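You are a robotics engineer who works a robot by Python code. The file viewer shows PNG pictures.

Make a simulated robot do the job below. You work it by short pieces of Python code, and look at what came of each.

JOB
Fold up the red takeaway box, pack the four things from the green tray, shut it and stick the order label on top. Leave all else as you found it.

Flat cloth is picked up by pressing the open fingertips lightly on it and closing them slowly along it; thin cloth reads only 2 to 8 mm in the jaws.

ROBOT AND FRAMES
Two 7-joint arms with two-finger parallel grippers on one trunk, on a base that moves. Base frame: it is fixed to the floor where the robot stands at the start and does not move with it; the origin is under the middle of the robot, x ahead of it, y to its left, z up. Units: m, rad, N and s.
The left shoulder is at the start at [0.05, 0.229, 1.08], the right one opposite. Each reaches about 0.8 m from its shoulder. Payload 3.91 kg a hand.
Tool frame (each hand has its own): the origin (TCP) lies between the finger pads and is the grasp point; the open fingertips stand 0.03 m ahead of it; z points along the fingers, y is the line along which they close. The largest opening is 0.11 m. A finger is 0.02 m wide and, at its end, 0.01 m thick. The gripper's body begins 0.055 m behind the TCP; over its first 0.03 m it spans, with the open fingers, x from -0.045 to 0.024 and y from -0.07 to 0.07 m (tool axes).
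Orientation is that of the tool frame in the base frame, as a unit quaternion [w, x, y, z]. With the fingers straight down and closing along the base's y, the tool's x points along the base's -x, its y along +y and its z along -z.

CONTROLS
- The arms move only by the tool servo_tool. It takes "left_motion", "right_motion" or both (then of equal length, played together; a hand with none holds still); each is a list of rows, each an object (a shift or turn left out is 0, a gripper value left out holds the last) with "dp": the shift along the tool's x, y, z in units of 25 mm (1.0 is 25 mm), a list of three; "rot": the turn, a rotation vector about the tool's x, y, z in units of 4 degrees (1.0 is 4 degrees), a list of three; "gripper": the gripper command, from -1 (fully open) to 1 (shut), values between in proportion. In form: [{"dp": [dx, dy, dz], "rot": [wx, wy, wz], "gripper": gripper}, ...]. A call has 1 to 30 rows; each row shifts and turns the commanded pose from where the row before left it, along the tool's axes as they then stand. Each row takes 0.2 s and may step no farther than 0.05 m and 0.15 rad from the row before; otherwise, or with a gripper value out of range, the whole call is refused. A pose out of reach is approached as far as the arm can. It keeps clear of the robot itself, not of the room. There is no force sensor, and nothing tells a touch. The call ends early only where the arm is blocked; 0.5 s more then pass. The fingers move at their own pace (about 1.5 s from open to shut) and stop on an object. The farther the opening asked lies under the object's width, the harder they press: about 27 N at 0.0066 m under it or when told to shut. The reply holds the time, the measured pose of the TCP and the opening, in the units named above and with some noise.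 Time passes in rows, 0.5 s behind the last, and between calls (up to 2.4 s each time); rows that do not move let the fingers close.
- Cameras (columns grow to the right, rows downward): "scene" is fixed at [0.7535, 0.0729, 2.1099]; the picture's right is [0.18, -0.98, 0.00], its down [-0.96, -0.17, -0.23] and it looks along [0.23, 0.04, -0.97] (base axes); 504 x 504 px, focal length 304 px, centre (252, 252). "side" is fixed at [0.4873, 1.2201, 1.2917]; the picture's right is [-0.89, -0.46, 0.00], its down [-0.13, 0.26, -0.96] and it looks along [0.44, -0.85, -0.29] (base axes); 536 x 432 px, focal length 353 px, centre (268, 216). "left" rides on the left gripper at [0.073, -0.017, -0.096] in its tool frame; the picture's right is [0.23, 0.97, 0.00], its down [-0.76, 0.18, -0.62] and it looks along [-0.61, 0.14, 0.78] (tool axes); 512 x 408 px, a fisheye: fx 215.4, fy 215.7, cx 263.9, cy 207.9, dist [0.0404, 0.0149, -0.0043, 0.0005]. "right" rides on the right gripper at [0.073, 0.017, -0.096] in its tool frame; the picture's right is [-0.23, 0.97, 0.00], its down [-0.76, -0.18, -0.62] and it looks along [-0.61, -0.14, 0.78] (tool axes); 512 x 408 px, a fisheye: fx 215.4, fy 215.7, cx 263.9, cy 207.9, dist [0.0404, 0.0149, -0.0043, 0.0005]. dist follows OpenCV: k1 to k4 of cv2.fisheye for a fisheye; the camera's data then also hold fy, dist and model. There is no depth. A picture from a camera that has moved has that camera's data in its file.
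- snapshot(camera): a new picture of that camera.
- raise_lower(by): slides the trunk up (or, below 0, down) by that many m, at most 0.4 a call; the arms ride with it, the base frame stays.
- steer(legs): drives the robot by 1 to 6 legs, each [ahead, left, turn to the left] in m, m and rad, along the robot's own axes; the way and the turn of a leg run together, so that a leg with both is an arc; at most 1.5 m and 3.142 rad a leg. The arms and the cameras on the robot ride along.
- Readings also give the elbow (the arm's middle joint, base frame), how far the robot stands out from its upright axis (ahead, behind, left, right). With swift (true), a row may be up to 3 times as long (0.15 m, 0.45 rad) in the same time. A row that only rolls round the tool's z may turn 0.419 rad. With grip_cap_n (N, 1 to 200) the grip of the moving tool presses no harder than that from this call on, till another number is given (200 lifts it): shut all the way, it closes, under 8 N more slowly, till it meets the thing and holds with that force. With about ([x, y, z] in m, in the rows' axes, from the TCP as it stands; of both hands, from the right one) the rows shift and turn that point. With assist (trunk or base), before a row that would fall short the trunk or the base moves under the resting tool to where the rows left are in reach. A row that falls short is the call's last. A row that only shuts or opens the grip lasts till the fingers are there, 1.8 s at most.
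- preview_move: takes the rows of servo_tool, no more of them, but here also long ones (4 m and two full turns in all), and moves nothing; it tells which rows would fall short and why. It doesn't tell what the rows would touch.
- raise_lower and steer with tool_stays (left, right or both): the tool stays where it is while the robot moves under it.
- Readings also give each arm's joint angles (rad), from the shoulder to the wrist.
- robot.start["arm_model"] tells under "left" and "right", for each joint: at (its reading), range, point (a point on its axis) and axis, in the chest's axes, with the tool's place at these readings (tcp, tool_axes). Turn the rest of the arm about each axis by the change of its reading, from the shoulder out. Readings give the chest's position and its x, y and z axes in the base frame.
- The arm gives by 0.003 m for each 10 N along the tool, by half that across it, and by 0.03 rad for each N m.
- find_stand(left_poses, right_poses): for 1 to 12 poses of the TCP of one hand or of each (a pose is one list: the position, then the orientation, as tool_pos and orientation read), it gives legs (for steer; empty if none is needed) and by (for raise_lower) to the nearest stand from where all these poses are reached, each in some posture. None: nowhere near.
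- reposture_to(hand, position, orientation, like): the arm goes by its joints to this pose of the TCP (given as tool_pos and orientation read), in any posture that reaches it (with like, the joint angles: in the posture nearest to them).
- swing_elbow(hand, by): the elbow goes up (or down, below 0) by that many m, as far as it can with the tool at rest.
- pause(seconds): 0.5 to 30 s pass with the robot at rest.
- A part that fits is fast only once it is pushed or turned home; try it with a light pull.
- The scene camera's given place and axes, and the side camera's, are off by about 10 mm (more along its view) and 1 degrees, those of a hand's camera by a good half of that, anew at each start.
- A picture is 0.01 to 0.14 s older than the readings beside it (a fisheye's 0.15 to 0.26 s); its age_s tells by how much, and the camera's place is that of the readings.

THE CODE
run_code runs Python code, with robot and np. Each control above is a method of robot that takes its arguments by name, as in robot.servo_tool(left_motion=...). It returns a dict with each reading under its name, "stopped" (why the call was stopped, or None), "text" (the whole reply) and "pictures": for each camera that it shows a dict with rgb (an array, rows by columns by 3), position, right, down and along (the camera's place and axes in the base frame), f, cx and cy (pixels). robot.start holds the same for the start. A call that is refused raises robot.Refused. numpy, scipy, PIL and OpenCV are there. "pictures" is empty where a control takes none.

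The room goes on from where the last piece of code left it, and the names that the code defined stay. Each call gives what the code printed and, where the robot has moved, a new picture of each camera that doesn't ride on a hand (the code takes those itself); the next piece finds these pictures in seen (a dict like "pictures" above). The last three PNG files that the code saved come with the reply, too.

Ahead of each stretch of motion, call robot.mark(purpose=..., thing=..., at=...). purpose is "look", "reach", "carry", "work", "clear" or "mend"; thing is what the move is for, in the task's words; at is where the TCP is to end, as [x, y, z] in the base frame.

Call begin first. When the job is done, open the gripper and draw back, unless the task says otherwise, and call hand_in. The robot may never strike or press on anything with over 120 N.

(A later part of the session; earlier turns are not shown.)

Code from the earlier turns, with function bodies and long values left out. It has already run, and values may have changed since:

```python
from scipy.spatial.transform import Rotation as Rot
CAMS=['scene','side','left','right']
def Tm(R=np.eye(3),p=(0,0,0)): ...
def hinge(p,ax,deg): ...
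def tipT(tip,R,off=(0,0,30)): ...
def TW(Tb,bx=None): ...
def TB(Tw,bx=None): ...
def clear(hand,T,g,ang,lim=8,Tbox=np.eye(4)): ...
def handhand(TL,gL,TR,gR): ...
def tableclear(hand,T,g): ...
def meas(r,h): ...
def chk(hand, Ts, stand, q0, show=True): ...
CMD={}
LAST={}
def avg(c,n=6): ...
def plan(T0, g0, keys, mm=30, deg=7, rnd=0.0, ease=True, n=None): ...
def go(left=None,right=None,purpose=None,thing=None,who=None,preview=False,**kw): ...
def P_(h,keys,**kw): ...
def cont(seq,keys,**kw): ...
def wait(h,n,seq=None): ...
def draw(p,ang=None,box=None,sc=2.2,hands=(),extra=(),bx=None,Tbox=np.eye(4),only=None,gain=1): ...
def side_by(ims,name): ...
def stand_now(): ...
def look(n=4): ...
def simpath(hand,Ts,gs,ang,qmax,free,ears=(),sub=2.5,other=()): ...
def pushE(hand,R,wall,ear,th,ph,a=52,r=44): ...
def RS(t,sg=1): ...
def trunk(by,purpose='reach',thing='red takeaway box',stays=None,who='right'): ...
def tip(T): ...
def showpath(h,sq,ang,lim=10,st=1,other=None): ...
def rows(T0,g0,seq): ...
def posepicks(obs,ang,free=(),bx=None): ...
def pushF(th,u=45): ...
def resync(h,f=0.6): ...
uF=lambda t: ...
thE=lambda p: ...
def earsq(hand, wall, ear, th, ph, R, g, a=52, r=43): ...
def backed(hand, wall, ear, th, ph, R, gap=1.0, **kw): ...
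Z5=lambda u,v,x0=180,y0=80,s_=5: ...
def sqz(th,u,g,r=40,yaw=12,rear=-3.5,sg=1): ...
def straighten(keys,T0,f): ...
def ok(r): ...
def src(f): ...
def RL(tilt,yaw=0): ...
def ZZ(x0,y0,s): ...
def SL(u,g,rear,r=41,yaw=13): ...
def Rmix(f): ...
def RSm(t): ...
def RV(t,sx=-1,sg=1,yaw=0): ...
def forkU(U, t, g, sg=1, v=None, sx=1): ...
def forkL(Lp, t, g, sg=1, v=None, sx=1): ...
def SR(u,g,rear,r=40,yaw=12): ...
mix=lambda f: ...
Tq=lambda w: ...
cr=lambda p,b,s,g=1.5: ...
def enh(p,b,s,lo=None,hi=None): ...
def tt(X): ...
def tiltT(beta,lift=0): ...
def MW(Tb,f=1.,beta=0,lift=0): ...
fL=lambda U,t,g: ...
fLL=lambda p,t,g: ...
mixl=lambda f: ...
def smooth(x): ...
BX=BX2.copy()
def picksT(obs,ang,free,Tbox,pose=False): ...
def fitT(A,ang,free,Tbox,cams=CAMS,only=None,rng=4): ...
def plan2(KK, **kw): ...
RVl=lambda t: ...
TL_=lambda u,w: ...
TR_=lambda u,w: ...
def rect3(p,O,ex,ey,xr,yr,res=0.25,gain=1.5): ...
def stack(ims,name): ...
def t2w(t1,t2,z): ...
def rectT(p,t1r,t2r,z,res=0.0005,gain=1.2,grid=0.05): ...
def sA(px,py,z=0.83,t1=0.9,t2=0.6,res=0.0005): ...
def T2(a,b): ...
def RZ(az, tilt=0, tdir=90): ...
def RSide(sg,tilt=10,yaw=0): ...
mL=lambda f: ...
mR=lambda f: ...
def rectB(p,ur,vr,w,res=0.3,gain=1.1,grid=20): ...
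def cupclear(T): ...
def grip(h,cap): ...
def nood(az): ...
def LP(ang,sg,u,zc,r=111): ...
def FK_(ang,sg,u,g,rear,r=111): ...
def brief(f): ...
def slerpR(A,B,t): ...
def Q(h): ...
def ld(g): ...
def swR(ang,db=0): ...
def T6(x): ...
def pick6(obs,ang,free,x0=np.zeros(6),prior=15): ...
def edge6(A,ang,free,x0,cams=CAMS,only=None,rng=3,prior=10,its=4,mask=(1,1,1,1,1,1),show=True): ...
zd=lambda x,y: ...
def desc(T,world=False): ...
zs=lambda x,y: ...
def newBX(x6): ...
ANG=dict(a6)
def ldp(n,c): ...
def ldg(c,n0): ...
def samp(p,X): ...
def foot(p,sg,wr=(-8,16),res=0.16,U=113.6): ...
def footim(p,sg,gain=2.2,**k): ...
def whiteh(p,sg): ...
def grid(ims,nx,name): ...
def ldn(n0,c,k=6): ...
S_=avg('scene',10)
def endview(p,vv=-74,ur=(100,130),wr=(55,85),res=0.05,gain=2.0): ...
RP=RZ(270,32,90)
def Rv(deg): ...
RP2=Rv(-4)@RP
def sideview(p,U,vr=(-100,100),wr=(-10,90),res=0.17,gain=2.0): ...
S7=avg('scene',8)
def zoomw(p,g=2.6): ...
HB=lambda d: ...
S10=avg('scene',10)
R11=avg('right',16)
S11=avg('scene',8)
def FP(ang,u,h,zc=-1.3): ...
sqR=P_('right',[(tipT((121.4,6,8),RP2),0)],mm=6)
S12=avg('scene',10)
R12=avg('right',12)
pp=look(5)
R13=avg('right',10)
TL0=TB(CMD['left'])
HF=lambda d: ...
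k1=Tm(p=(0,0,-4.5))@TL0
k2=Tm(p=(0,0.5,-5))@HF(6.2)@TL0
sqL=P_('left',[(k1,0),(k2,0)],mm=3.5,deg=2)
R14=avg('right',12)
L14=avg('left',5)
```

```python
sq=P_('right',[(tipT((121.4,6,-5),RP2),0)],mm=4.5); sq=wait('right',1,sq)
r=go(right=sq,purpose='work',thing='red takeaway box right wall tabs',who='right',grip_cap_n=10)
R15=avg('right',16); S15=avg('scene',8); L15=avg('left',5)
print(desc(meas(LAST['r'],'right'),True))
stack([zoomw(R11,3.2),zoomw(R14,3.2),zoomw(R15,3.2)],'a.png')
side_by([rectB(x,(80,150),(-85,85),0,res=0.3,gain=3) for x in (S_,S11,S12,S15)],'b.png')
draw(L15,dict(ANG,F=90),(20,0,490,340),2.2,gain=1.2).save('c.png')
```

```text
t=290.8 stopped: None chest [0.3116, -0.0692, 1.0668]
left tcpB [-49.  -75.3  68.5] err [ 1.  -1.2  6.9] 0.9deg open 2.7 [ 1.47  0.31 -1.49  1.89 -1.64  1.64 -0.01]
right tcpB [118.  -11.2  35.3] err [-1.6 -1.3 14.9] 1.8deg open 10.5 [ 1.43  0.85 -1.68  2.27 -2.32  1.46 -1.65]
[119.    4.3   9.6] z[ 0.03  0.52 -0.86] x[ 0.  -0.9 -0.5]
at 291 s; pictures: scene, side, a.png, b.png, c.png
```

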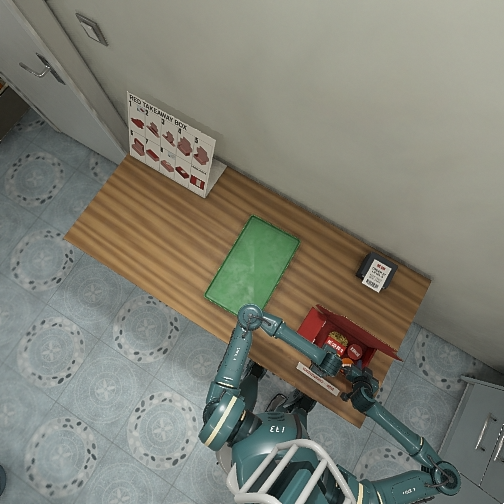

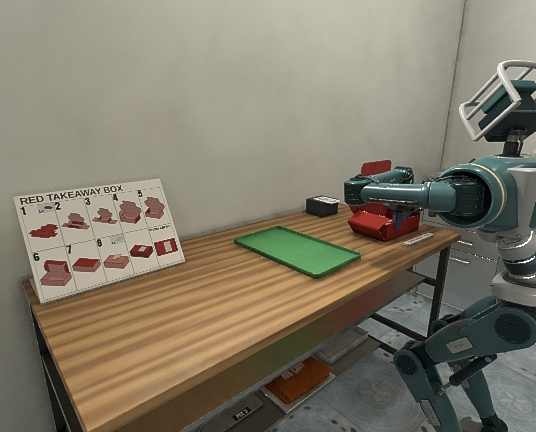

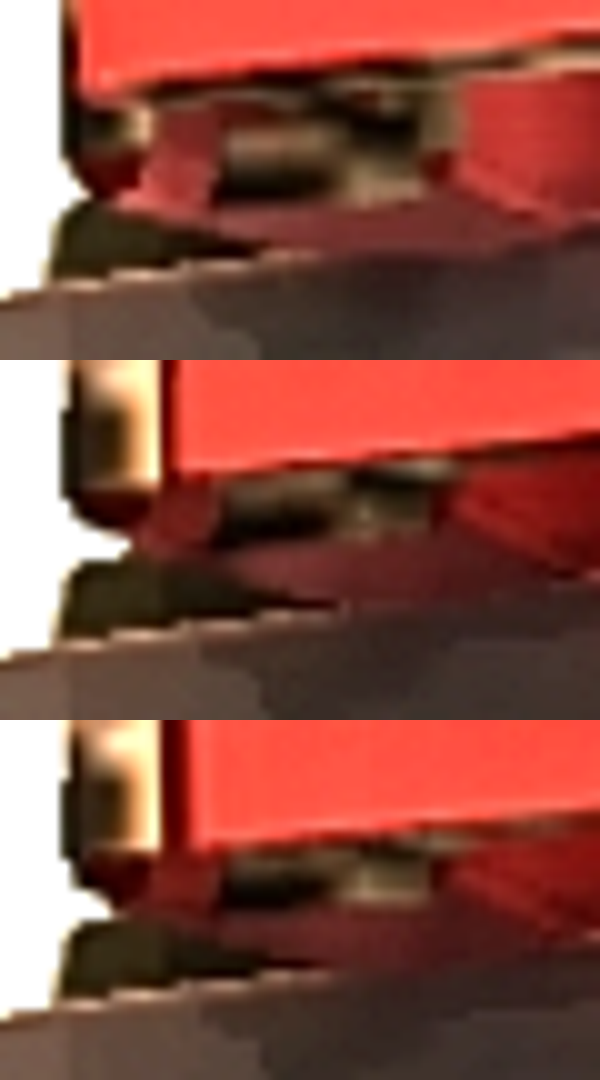

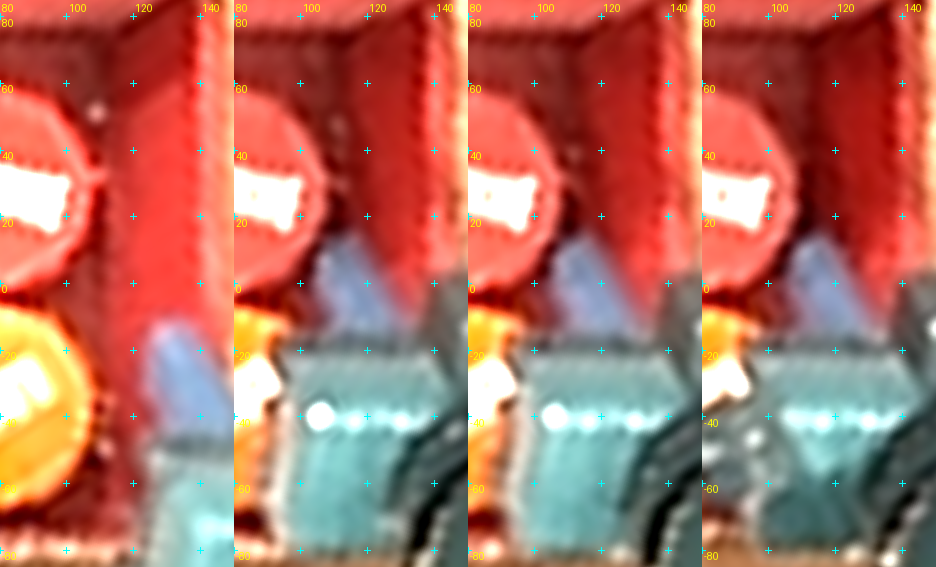

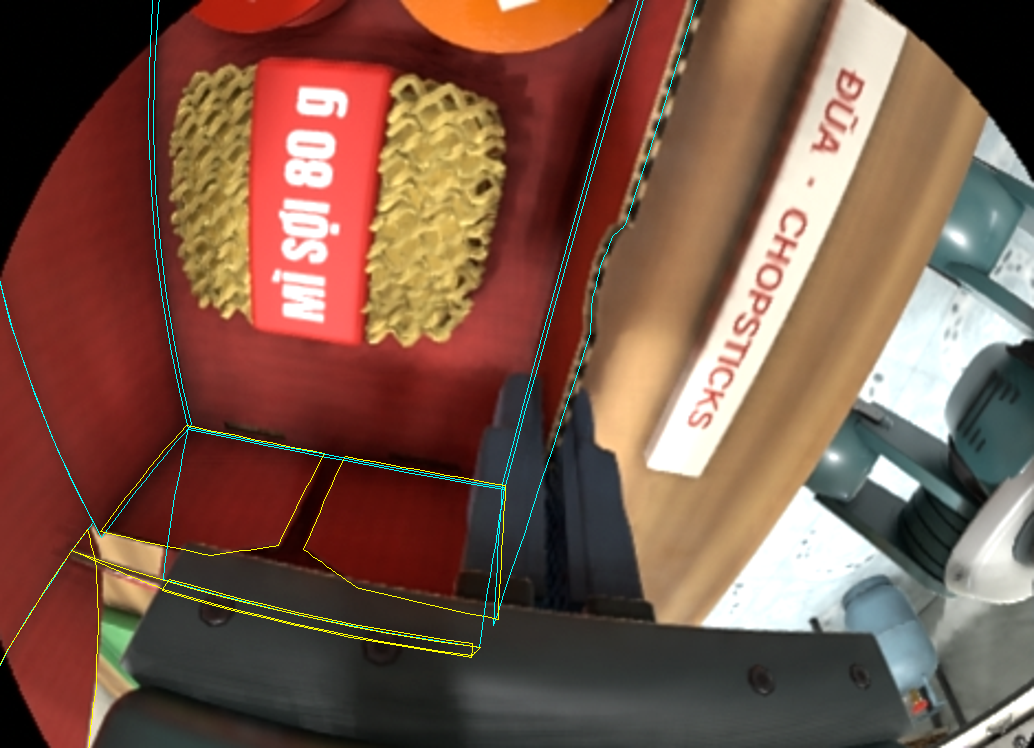

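```python
r=go(right=[(CMD['right'],0.)]*3,purpose='work',thing='red takeaway box right wall tabs',who='right',grip_cap_n=5)
R16=avg('right',16); S16=avg('scene',8); L16=avg('left',5)
print(desc(meas(LAST['r'],'right'),True))
stack([zoomw(R11,3.2),zoomw(R15,3.2),zoomw(R16,3.2)],'a.png')
draw(L16,dict(ANG,F=90),(20,100,300,340),3.5,gain=1.6).save('c.png')
```

```text
t=291.5 stopped: None chest [0.3117, -0.0692, 1.0666]
left tcpB [-48.9 -75.3  68.5] err [ 1.1 -1.1  6.9] 0.9deg open 2.7 [ 1.47  0.31 -1.49  1.89 -1.64  1.64 -0.01]
right tcpB [118.  -11.2  35. ] err [-1.6 -1.3 14.6] 1.7deg open 11.0 [ 1.43  0.85 -1.68  2.27 -2.33  1.46 -1.65]
[119.1   4.3   9.4] z[ 0.03  0.52 -0.85] x[ 0.  -0.9 -0.5]
at 292 s; pictures: scene, side, a.png, c.png
```

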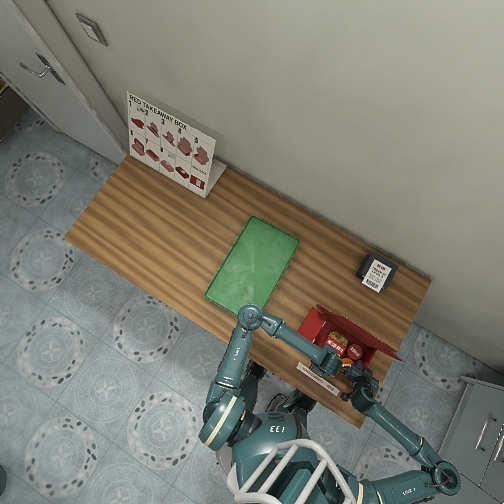

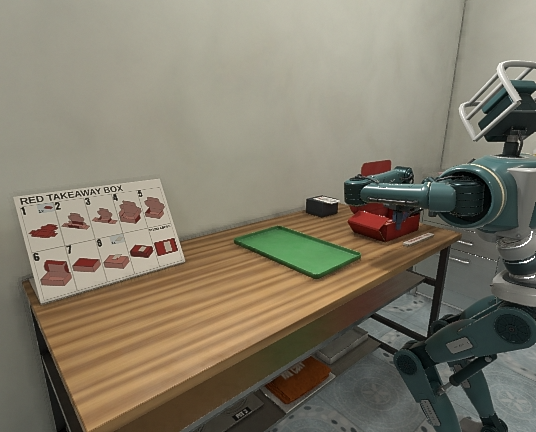

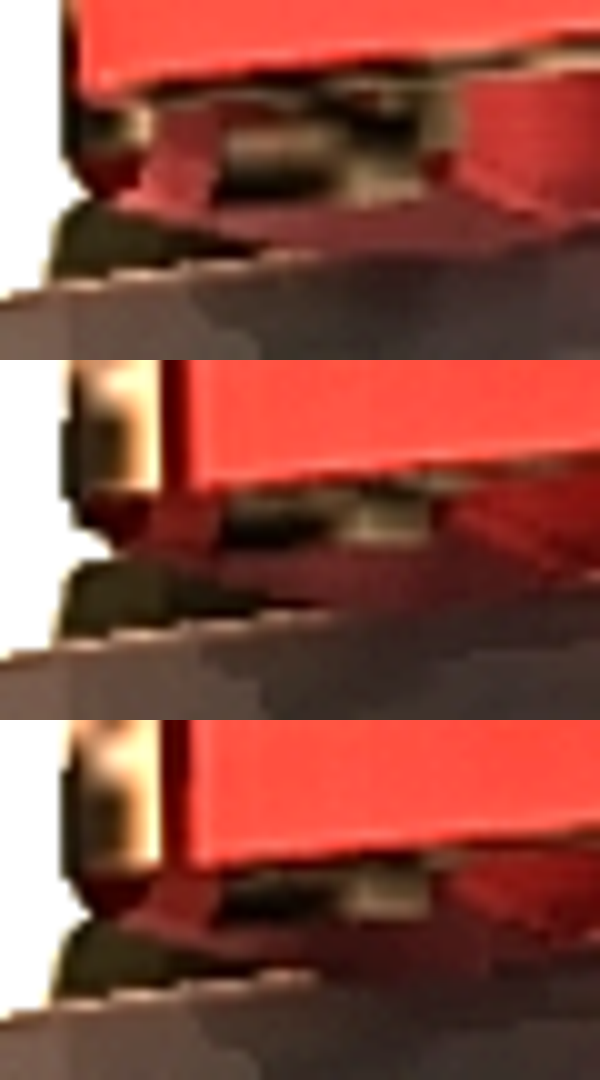

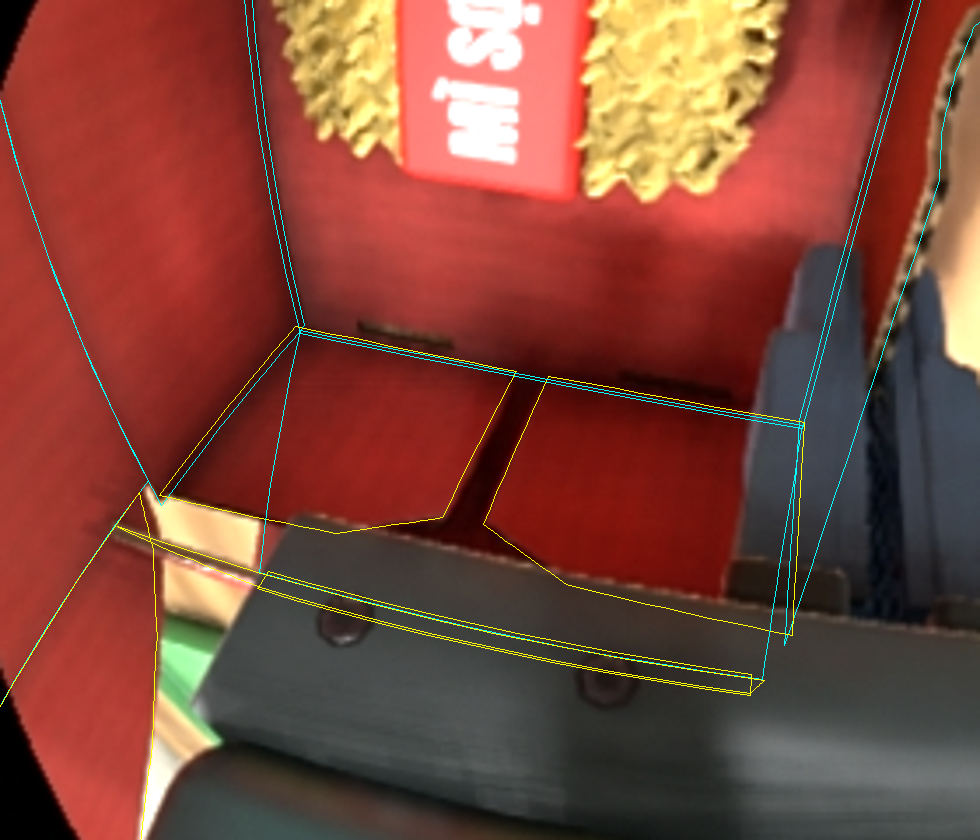

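```python
sq=P_('right',[(tipT((121.0,6,8),RP2),0),(tipT((119.4,6,13),RP),21)],mm=6,deg=3)
r=go(right=sq,purpose='work',thing='red takeaway box right wall tabs',who='right')
R17=avg('right',12); S17=avg('scene',10); L17=avg('left',5)
g1=grip('right',1.5); g2=grip('right',1.5); print(g1,g2)
R18=avg('right',12)
print(desc(meas(LAST['r'],'right'),True))
side_by([endview(R17),endview(R18)],'a.png')
side_by([rectB(x,(80,150),(-85,85),0,res=0.3,gain=3) for x in (S_,S16,S17)],'b.png')
draw(L17,dict(ANG,F=90),(20,100,300,340),3.5,gain=1.6).save('c.png')
```

```text
t=293.4 stopped: None chest [0.3122, -0.0705, 1.0669]
left tcpB [-49.4 -75.4  68.3] err [ 0.6 -1.2  6.7] 0.3deg open 2.7 [ 1.47  0.31 -1.49  1.89 -1.63  1.65 -0.01]
right tcpB [119.4 -10.4  40.7] err [ 0.  -0.5  2.3] 0.2deg open 20.6 [ 1.43  0.88 -1.66  2.29 -2.34  1.43 -1.62]
t=294.8 stopped: None chest [0.3122, -0.0704, 1.0669]
left tcpB [-49.4 -75.4  68.3] err [ 0.6 -1.2  6.7] 0.3deg open 2.7 [ 1.47  0.31 -1.49  1.89 -1.63  1.65 -0.01]
right tcpB [119.5 -10.4  40.3] err [ 0.1 -0.5  1.9] 0.3deg open 9.9 [ 1.42  0.88 -1.66  2.29 -2.34  1.42 -1.63]
t=295.1 stopped: None chest [0.3122, -0.0704, 1.0669]
left tcpB [-49.4 -75.4  68.3] err [ 0.6 -1.2  6.7] 0.3deg open 2.7 [ 1.47  0.31 -1.49  1.89 -1.63  1.65 -0.01]
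right tcpB [119.5 -10.4  40.3] err [ 0.1 -0.5  1.9] 0.3deg open 9.9 [ 1.42  0.88 -1.66  2.29 -2.34  1.42 -1.63]
9.9 9.9
[119.4   5.6  14.9] z[-0.    0.53 -0.85] x[-0.  -0.8 -0.5]
at 295 s; pictures: scene, side, a.png, b.png, c.png
```

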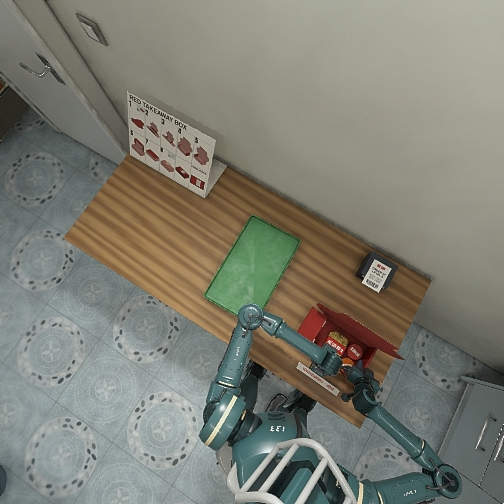

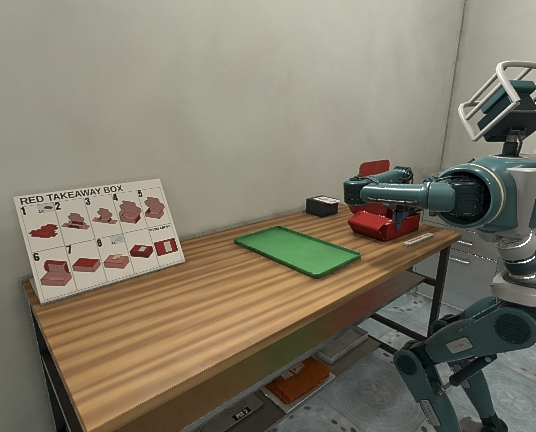

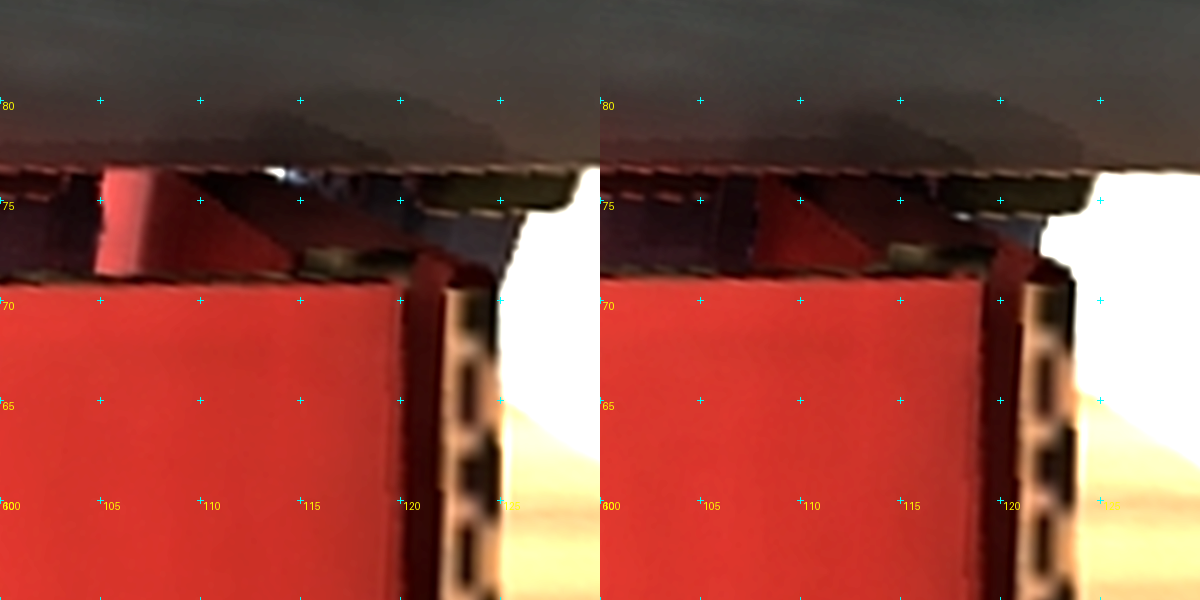

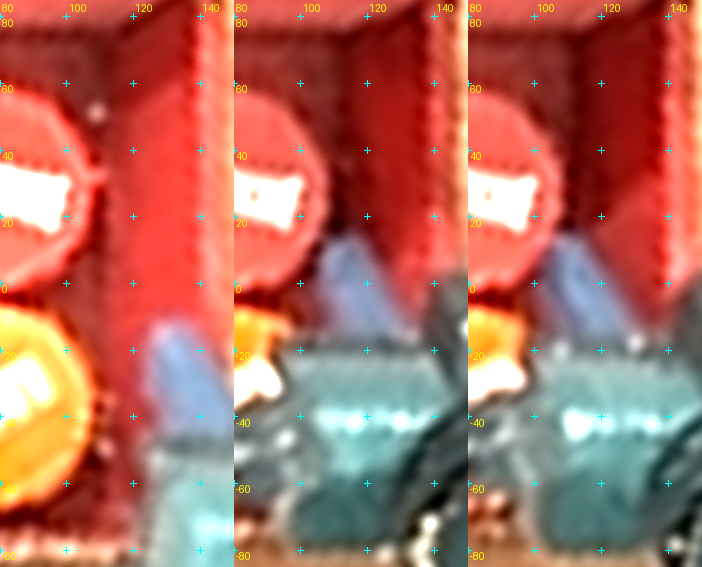

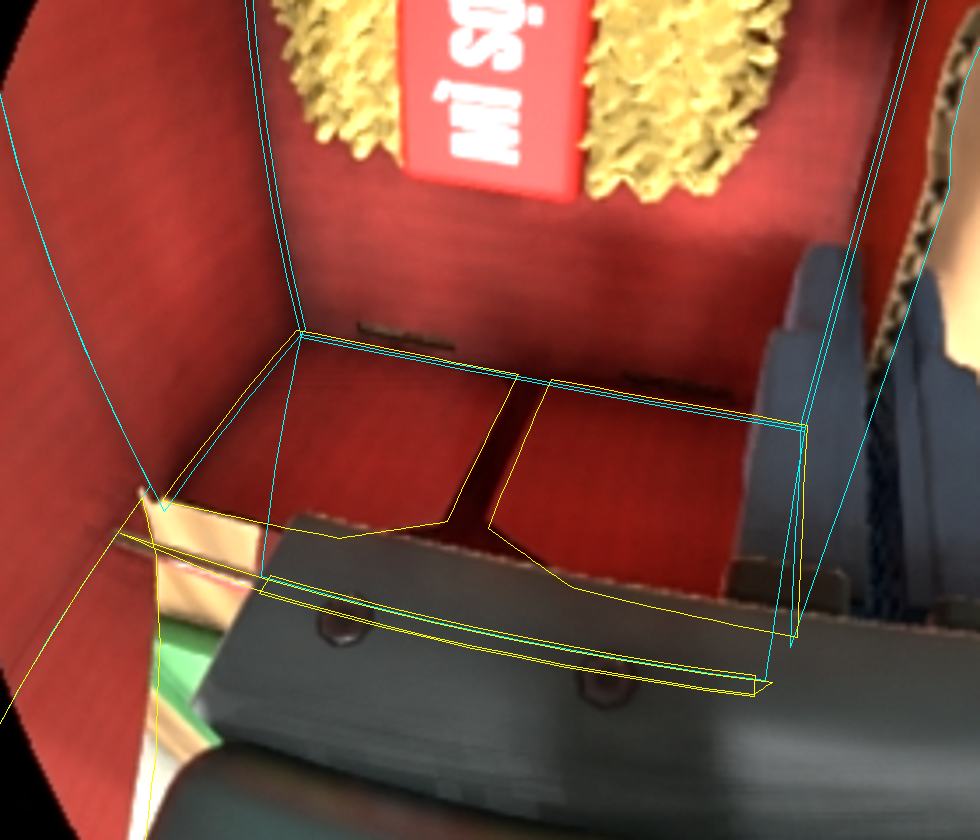

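```python
x6,a6=edge6({'left':L17},dict(ANG,F=90),['B','eFL','eBL'],[0,0,0,0,0,0],cams=['left'],prior=4,mask=(1,1,0,0,0,1),only=['base','F','B','eFL','eBL'])
rectB(L17,(-130,50),(-90,90),27,res=0.25,gain=1.4).save('a.png')
rectB(L17,(-140,-70),(-90,90),0,res=0.25,gain=2.4,grid=10).save('b.png')
ANG.update(F=89.5,B=88.5,lid=0.5)
VL=6; DU=1.0
def FKL(c,t,g,sig=0):
    R=RV(t,-1,-1); z=R[:,2]
    R2=R@Rot.from_euler('y',-sig,degrees=True).as_matrix()
    return tipT(np.array([c[0]+DU,VL,c[1]])-z*10*np.sin(np.radians(sig)),R2)
def lowc(p,t,g): return (p[0]+g/2*np.sin(np.radians(t)),p[1]+g/2*np.cos(np.radians(t)))
print(desc(FKL((-117,10),90,10,32)), desc(tipT((0,0,0),RP)))
TL0=TB(CMD['left']); Ra_=TL0[:3,:3]; Tst=FKL(lowc((-188,36),25,60),25,60); Rb_=Tst[:3,:3]
sq1=[(TW(Tm(p=(0,-1.2,5))@TL0),0.),(TW(Tm(p=(0,-1.2,5))@TL0),22.)]
sq1=cont(sq1,[(tipT((-51,-77,92),Ra_),24),(tipT((-120,-55,130),slerpR(Ra_,Rb_,0.4)),44),(tipT((-182,-8,118),slerpR(Ra_,Rb_,0.85)),60),(Tst,60),(FKL(lowc((-168,33),25,60),25,60),60,0.6)],mm=32,deg=8,rnd=0.7)
for T,g in sq1:
    Tb=TB(T); print(np.round(tip(Tb)),round(g),clear('left',Tb,g,ANG,lim=14),handhand(Tb,g,TB(CMD['right']),11),tableclear('left',Tb,g))
go(left=sq1,preview=True)
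KRL=[(lowc((-155,33),25,60),25,60,0),(lowc((-139.7,43),25,60),25,60,0),((-107,82.6),30,66,0),((-98.6,76.7),45,70,2),((-92.9,63),60,68,9),((-94.4,47),72,58,18),((-100.2,30.1),82,44,27),((-106.5,14),89,31,32),((-109,11),90,24,32),((-113.5,9.5),90,14,32),((-116.5,9.5),90,0,32)]
sq2=plan(sq1[-1][0],60,[(TW(FKL(c,t,g,s_)),g,sp) for (c,t,g,s_),sp in zip(KRL,[1,1,1,1,1,1,1,1,.6,.6,.6])],mm=11,deg=7.5,rnd=0.3)
o=chk('left',[T for T,g in sq1[::3]+sq2[::3]]+[sq2[-1][0]],stand_now(),Q('left'))
```

```text
[0] rms 0.00 [ 2.6 -0.   0.   0.   0.  -2.3] {'B': 89.5, 'eFL': 90.0, 'eBL': 90.0}
[-116.     6.    15.3] z[ 0.    0.53 -0.85] x[ 0.  -0.8 -0.5] [0. 0. 0.] z[ 0.    0.53 -0.85] x[-0.  -0.8 -0.5]
[-50. -76.  37.] 0 {'F': 'F+:-1'} 17 37.9
[-50. -76.  37.] 22 {'F': 'F+:10'} 17 37.6
[-50. -76.  51.] 23 {'F': 'f+:11'} 30 51.8
[-51. -77.  76.] 23 {'F': 'f-:13'} 39 77.6
[-58. -74.  95.] 26 {} 50 95.5
[-71. -70. 102.] 30 {} 69 100.4
[-83. -66. 109.] 33 {} 90 104.5
[-96. -62. 116.] 37 {} 112 108.5
[-108.  -58.  123.] 41 {} 136 112.5
[-120.  -53.  128.] 44 {} 150 114.2
[-130.  -46.  128.] 47 {} 159 110.3
[-140.  -38.  125.] 49 {} 168 104.9
[-150.  -30.  124.] 52 {} 179 99.7
[-160.  -23.  122.] 55 {} 189 94.7
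[-171.  -15.  120.] 57 {} 201 90.0
[-179.   -8.  114.] 60 {} 210 81.3
[-178.   -2.   93.] 60 {} 211 59.4
[-173.    4.   70.] 60 {} 207 35.6
[-162.    6.   61.] 60 {} 197 26.6
[-154.    6.   60.] 60 {'oL': 'f+:11'} 189 25.4
20 rows; every row is in reach
[ 1.68  0.3  -1.71  1.89 -1.48  1.44 -0.03] err 0.000 0.00 marg 0.57 j6 elb [0.35 0.3  0.03] wr [ 0.37  0.01 -0.01]
[ 1.82  0.31 -1.73  1.89 -1.35  1.42 -0.05] err 0.000 0.00 marg 0.58 j6 elb [0.34 0.3  0.07] wr [0.37 0.01 0.03]
[ 1.84  0.56 -1.64  2.09 -1.45  1.33 -0.32] err 0.000 0.00 marg 0.42 j4 elb [0.31 0.38 0.07] wr [0.35 0.08 0.06]
[ 1.7   0.88 -1.5   2.23 -1.52  1.18 -0.8 ] err 0.000 0.00 marg 0.29 j4 elb [0.26 0.46 0.03] wr [0.34 0.17 0.06]
[ 1.46  1.11 -1.36  2.17 -1.37  0.96 -1.5 ] err 0.000 0.00 marg 0.34 j4 elb [ 0.21  0.5  -0.01] wr [0.37 0.25 0.02]
[ 1.09  1.14 -1.09  1.95 -1.02  0.96 -2.32] err 0.000 0.00 marg 0.56 j4 elb [ 0.18  0.5  -0.06] wr [ 0.41  0.31 -0.03]
[ 0.66  0.86 -0.67  1.72 -1.1   1.2  -2.72] err 0.000 0.00 marg 0.28 j7 elb [ 0.19  0.45 -0.16] wr [ 0.45  0.31 -0.11]
[ 0.58  0.74 -0.52  1.73 -1.23  1.28 -2.65] err 0.000 0.00 marg 0.35 j7 elb [ 0.19  0.43 -0.19] wr [ 0.45  0.3  -0.11]
[ 0.62  0.69 -0.54  1.77 -1.3   1.27 -2.55] err 0.000 0.00 marg 0.45 j7 elb [ 0.21  0.42 -0.19] wr [ 0.45  0.27 -0.1 ]
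[ 0.84  0.73 -0.77  1.84 -1.4   1.24 -2.35] err 0.000 0.00 marg 0.66 j7 elb [ 0.24  0.42 -0.15] wr [ 0.45  0.23 -0.05]
[ 1.2   0.73 -1.17  1.95 -1.65  1.23 -2.  ] err 0.000 0.00 marg 0.57 j4 elb [ 0.28  0.42 -0.08] wr [ 0.42  0.17 -0.01]
[ 1.47  0.64 -1.53  2.07 -1.97  1.28 -1.65] err 0.000 0.00 marg 0.44 j4 elb [ 0.31  0.4  -0.02] wr [ 0.37  0.11 -0.02]
[ 1.63  0.49 -1.84  2.13 -2.22  1.39 -1.4 ] err 0.000 0.00 marg 0.38 j4 elb [0.33 0.36 0.01] wr [ 0.33  0.07 -0.06]
[ 1.65  0.5  -1.88  2.14 -2.23  1.37 -1.4 ] err 0.000 0.00 marg 0.38 j4 elb [0.33 0.36 0.02] wr [ 0.33  0.07 -0.06]
[ 1.66  0.5  -1.88  2.14 -2.22  1.36 -1.4 ] err 0.000 0.00 marg 0.37 j4 elb [0.33 0.36 0.02] wr [ 0.33  0.07 -0.06]
at 295 s; pictures: scene, side, a.png, b.png
```

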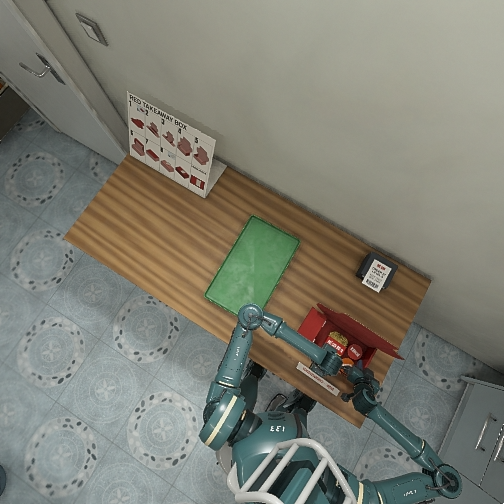

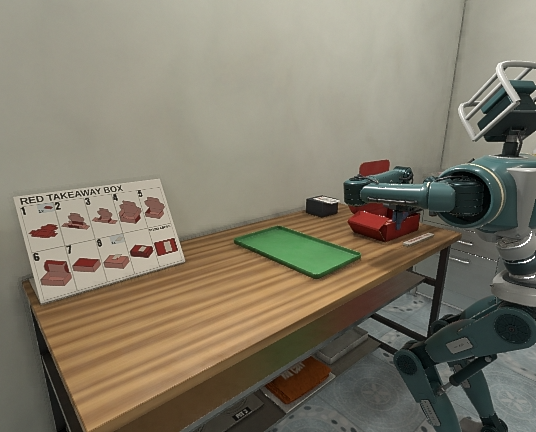

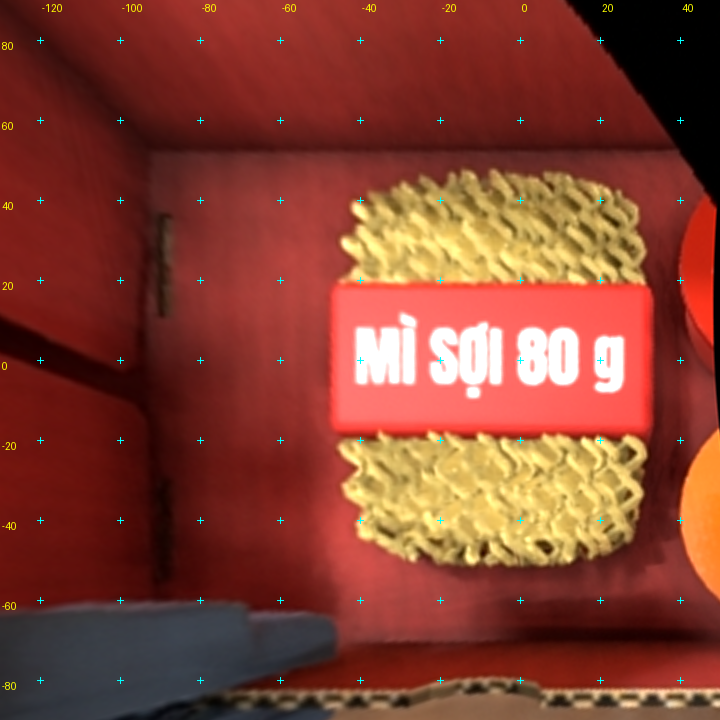

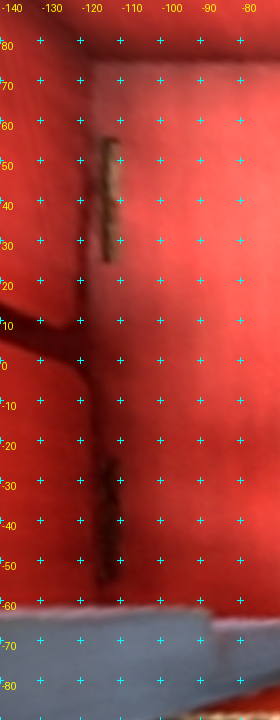

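```python
r=go(left=sq1,right=[(CMD['right'],0.)],purpose='mend',thing='red takeaway box left wall',who='left',grip_cap_n=200)
pp=look(5)
x6,a6=edge6(pp,ANG,['oL','sL','iL','F','B'],[1,1,0,0,0,0],prior=4,mask=(1,1,0,0,0,1),only=['base','F','B','oL','iL','sL','lid'],cams=['left','scene','side'])
draw(pp['left'],a6,(20,0,490,340),2.2,gain=1.2,Tbox=T6(x6)).save('a.png')
go(left=sq2,preview=True)
```

```text
t=300.0 stopped: None chest [0.3139, -0.0696, 1.0683]
left tcpB [-181.6    4.8   76.3] err [-0.1 -1.2  3.4] 0.2deg open 59.4 [ 0.86  0.96 -0.98  1.74 -0.93  1.03 -2.8 ]
right tcpB [119.7 -10.1  40.2] err [ 0.3 -0.2  1.8] 0.4deg open 9.0 [ 1.44  0.88 -1.68  2.29 -2.35  1.41 -1.62]
[71, 185, 17] rms 1.65 [ 0.4 -1.7  0.   0.   0.  -0.6] {'oL': 46.4, 'sL': 44.5, 'iL': 59.2, 'F': 97.5, 'B': 84.4}
20 rows; every row is in reach
at 300 s; pictures: scene, side, a.png
```

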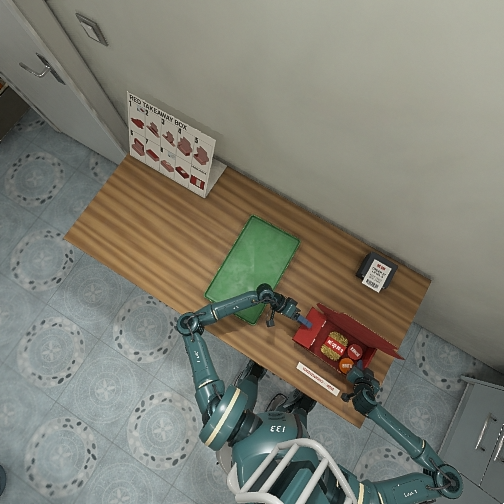

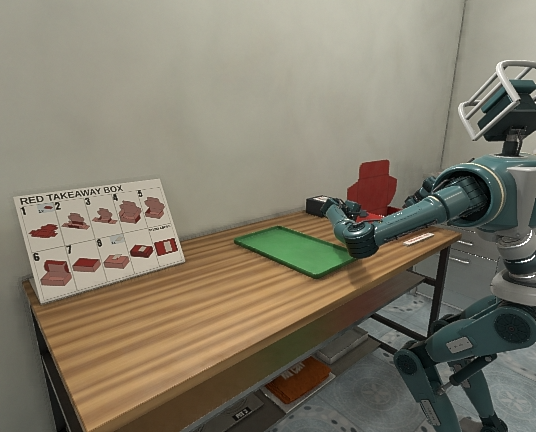

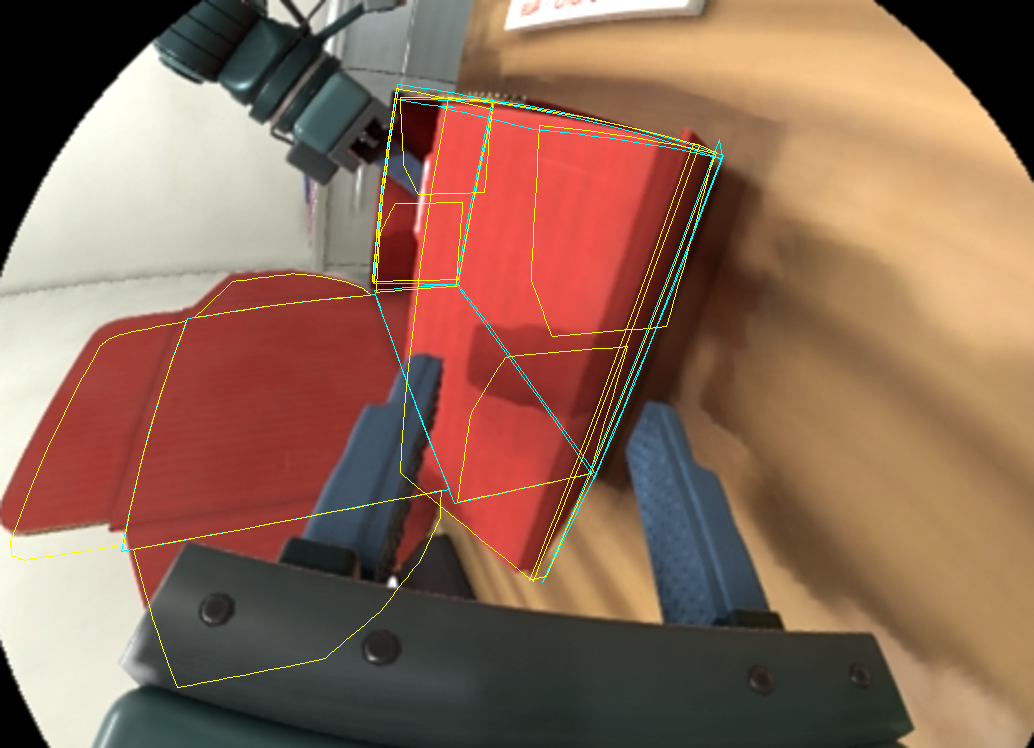

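```python
R19=avg('right',10)
side_by([endview(R18,ur=(105,130),wr=(60,80)),endview(R19,ur=(105,130),wr=(60,80))],'b.png')
a_=dict(ANG,oL=51,sL=47,iL=58)
draw(pp['left'],a_,(20,0,490,340),2.2,gain=1.2,Tbox=T6([1,0.5,0,0,0,0])).save('a.png')
rectB(avg('scene',8),(-190,150),(-120,130),71,res=0.35,gain=1.5).save('c.png')
```

```text
at 300 s; pictures: b.png, a.png, c.png
```

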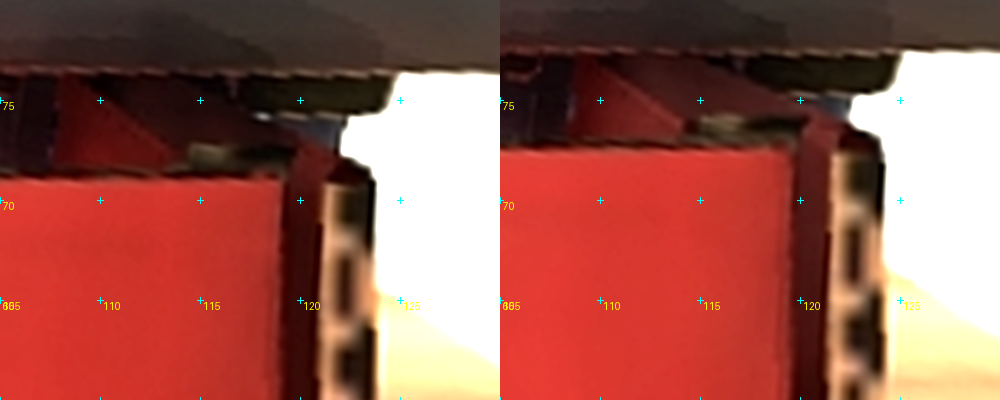

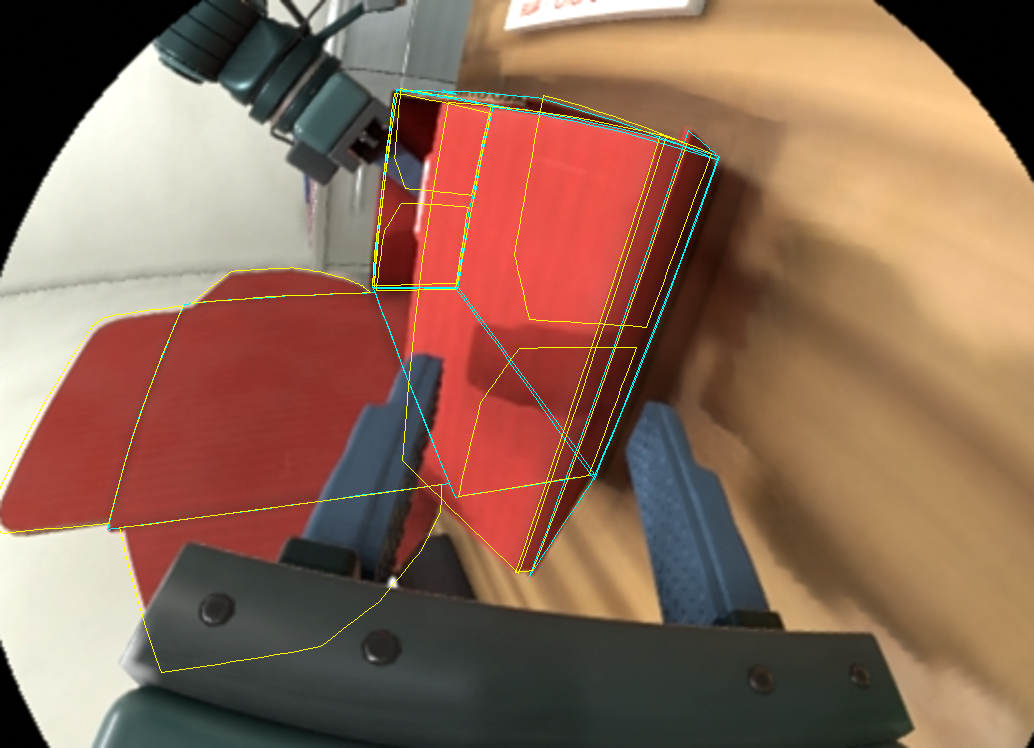

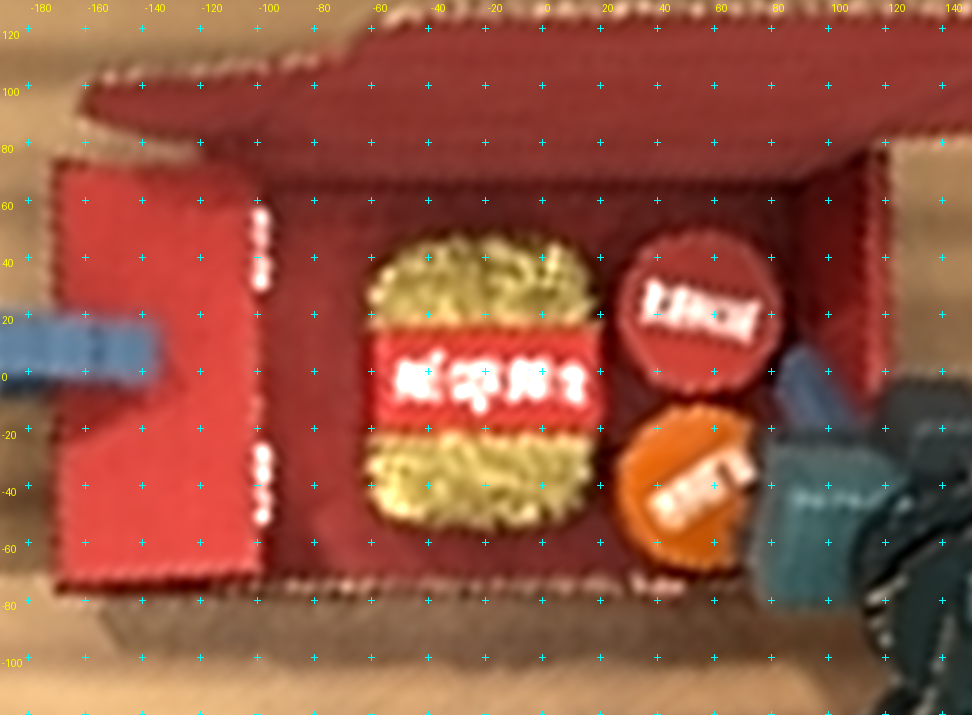

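```python
print(tip('left') if 'tip' in globals() else None)
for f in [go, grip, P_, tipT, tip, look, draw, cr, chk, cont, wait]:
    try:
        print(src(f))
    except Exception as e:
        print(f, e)
```

```text
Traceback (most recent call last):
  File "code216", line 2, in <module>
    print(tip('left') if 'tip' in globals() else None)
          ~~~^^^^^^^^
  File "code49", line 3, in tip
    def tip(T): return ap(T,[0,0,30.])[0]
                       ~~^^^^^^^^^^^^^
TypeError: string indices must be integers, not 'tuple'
at 300 s; pictures: none, as the robot has not moved
```

```python
import os
A=look(4)
print(ANG); print(BX)
print(CAMS)
for T,g in sq2: 
    Tb=TB(T); print(np.round(tip(Tb),1),np.round(Tb[:3,2],2),np.round(Tb[:3,1],2),round(g,1))
side_by([draw(A['scene'],ANG,box=(240,170,440,330),sc=3),draw(A['side'],ANG,box=(300,170,460,290),sc=3.8)],'a.png')
side_by([draw(A['left'],ANG,sc=1.2,gain=1.3),draw(A['right'],ANG,sc=1.2,gain=1.3)],'b.png')
```

```text
{'B': 88.5, 'eBR': 90, 'lid': 0.5, 'F': 89.5, 'eFR': 90, 'eFL': 90, 'eBL': 90, 'oR': 90, 'sR': 80, 'iR': 100, 'oL': 46.3, 'sL': 48.5, 'iL': 60.3, 'tuck': 0, 'dL': 0, 'dR': 0}
[ 0.699  -0.2831  0.8027 -0.4246]
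['scene', 'side', 'left', 'right']
[-149.5    6.    60.2] [ 0.91 -0.   -0.42] [-0.42  0.   -0.91] 60.0
[-140.7    6.    61. ] [ 0.91 -0.   -0.42] [-0.42  0.   -0.91] 60.0
[-131.7    6.    66.5] [ 0.91 -0.   -0.42] [-0.42  0.   -0.91] 60.0
[-122.9    6.    72.1] [ 0.9  -0.   -0.43] [-0.43 -0.   -0.9 ] 60.9
[-114.7    6.    77.2] [ 0.88 -0.   -0.47] [-0.47  0.   -0.88] 63.4
[-106.7    6.    81.8] [ 0.86  0.   -0.5 ] [-0.5   0.   -0.86] 65.9
[-102.1    6.    79.9] [ 0.8   0.02 -0.6 ] [-0.6  0.  -0.8] 67.8
[-98.3   6.   77.1] [ 0.72  0.03 -0.69] [-0.7   0.   -0.72] 69.7
[-95.7   6.   71.9] [ 0.63  0.08 -0.77] [-0.77  0.   -0.63] 69.2
[-93.5   6.   66.4] [ 0.53  0.14 -0.83] [-0.84  0.   -0.54] 68.4
[-93.1   6.   60. ] [ 0.44  0.2  -0.88] [-0.89  0.   -0.45] 65.1
[-93.9   6.   53. ] [ 0.34  0.28 -0.9 ] [-0.94  0.   -0.35] 60.2
[-95.9   6.   45.3] [ 0.24  0.35 -0.9 ] [-0.97  0.   -0.26] 53.9
[-98.9   6.   37.1] [ 0.15  0.43 -0.89] [-0.99  0.   -0.17] 46.4
[-102.4    6.    27.8] [ 0.08  0.49 -0.87] [-1.    0.   -0.09] 38.3
[-106.    6.   19.] [ 0.01  0.53 -0.85] [-1.    0.   -0.02] 29.8
[-109.6    6.    15.8] [-0.    0.53 -0.85] [-1.  0.  0.] 20.5
[-113.1    6.    14.8] [-0.    0.53 -0.85] [-1.  0.  0.] 11.2
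[-114.7    6.    14.8] [-0.    0.53 -0.85] [-1.  0.  0.] 3.7
[-115.5    6.    14.8] [-0.    0.53 -0.85] [-1.  0. -0.] 0.0
at 300 s; pictures: a.png, b.png
```

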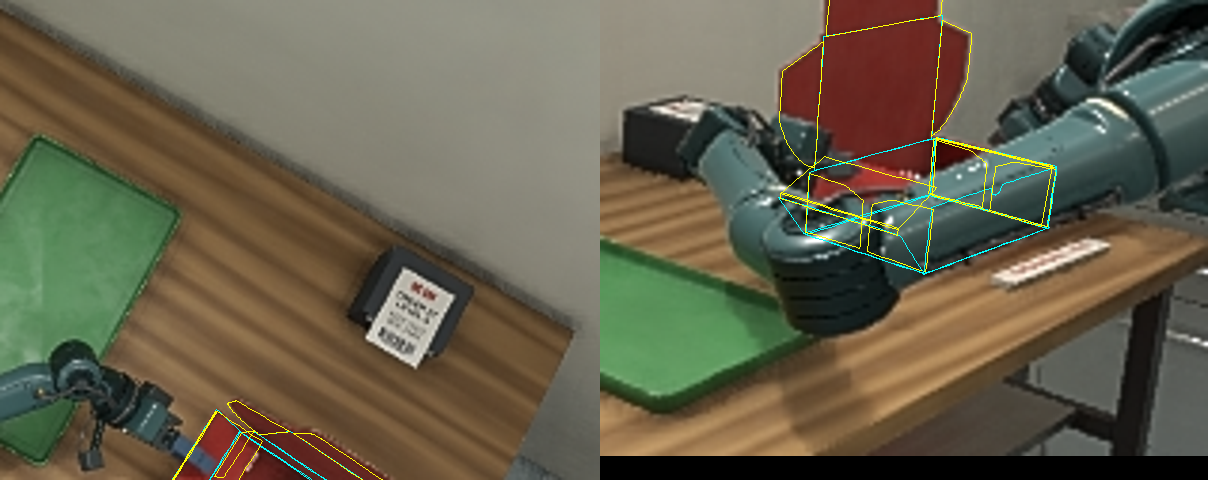

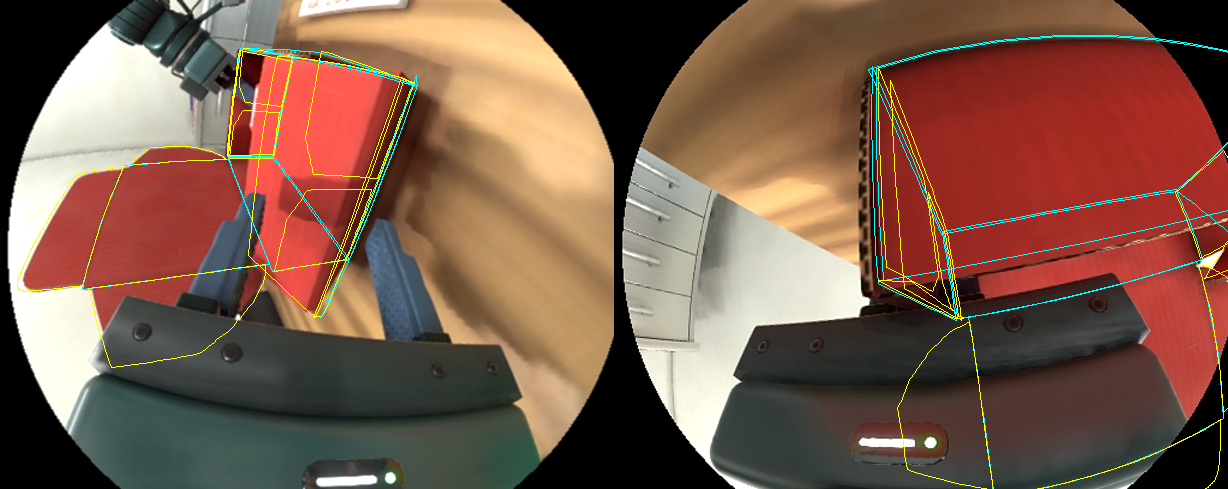

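```python
r=go(left=wait('left',2,sq2),purpose='mend',thing='left double wall of the red box')
A=look(4)
A2=dict(ANG); A2.update(oL=90,sL=80,iL=100)
side_by([draw(A['scene'],A2,box=(260,260,440,420),sc=3.3),draw(A['side'],A2,box=(300,170,460,290),sc=3.8)],'a.png')
side_by([draw(A['left'],A2,sc=1.2,gain=1.3),draw(A['right'],A2,sc=1.2,gain=1.3)],'b.png')
```

```text
t=304.5 stopped: None chest [0.3117, -0.0706, 1.0669]
left tcpB [-113.5   -9.6   47.3] err [2.  0.3 7.1] 0.8deg open 9.1 [ 1.44  0.53 -1.64  2.14 -2.31  1.54 -1.52]
right tcpB [122.7 -10.8  39.6] err [ 3.3 -0.9  1.2] 0.5deg open 9.0 [ 1.44  0.88 -1.68  2.29 -2.34  1.43 -1.62]
at 305 s; pictures: scene, side, a.png, b.png
```

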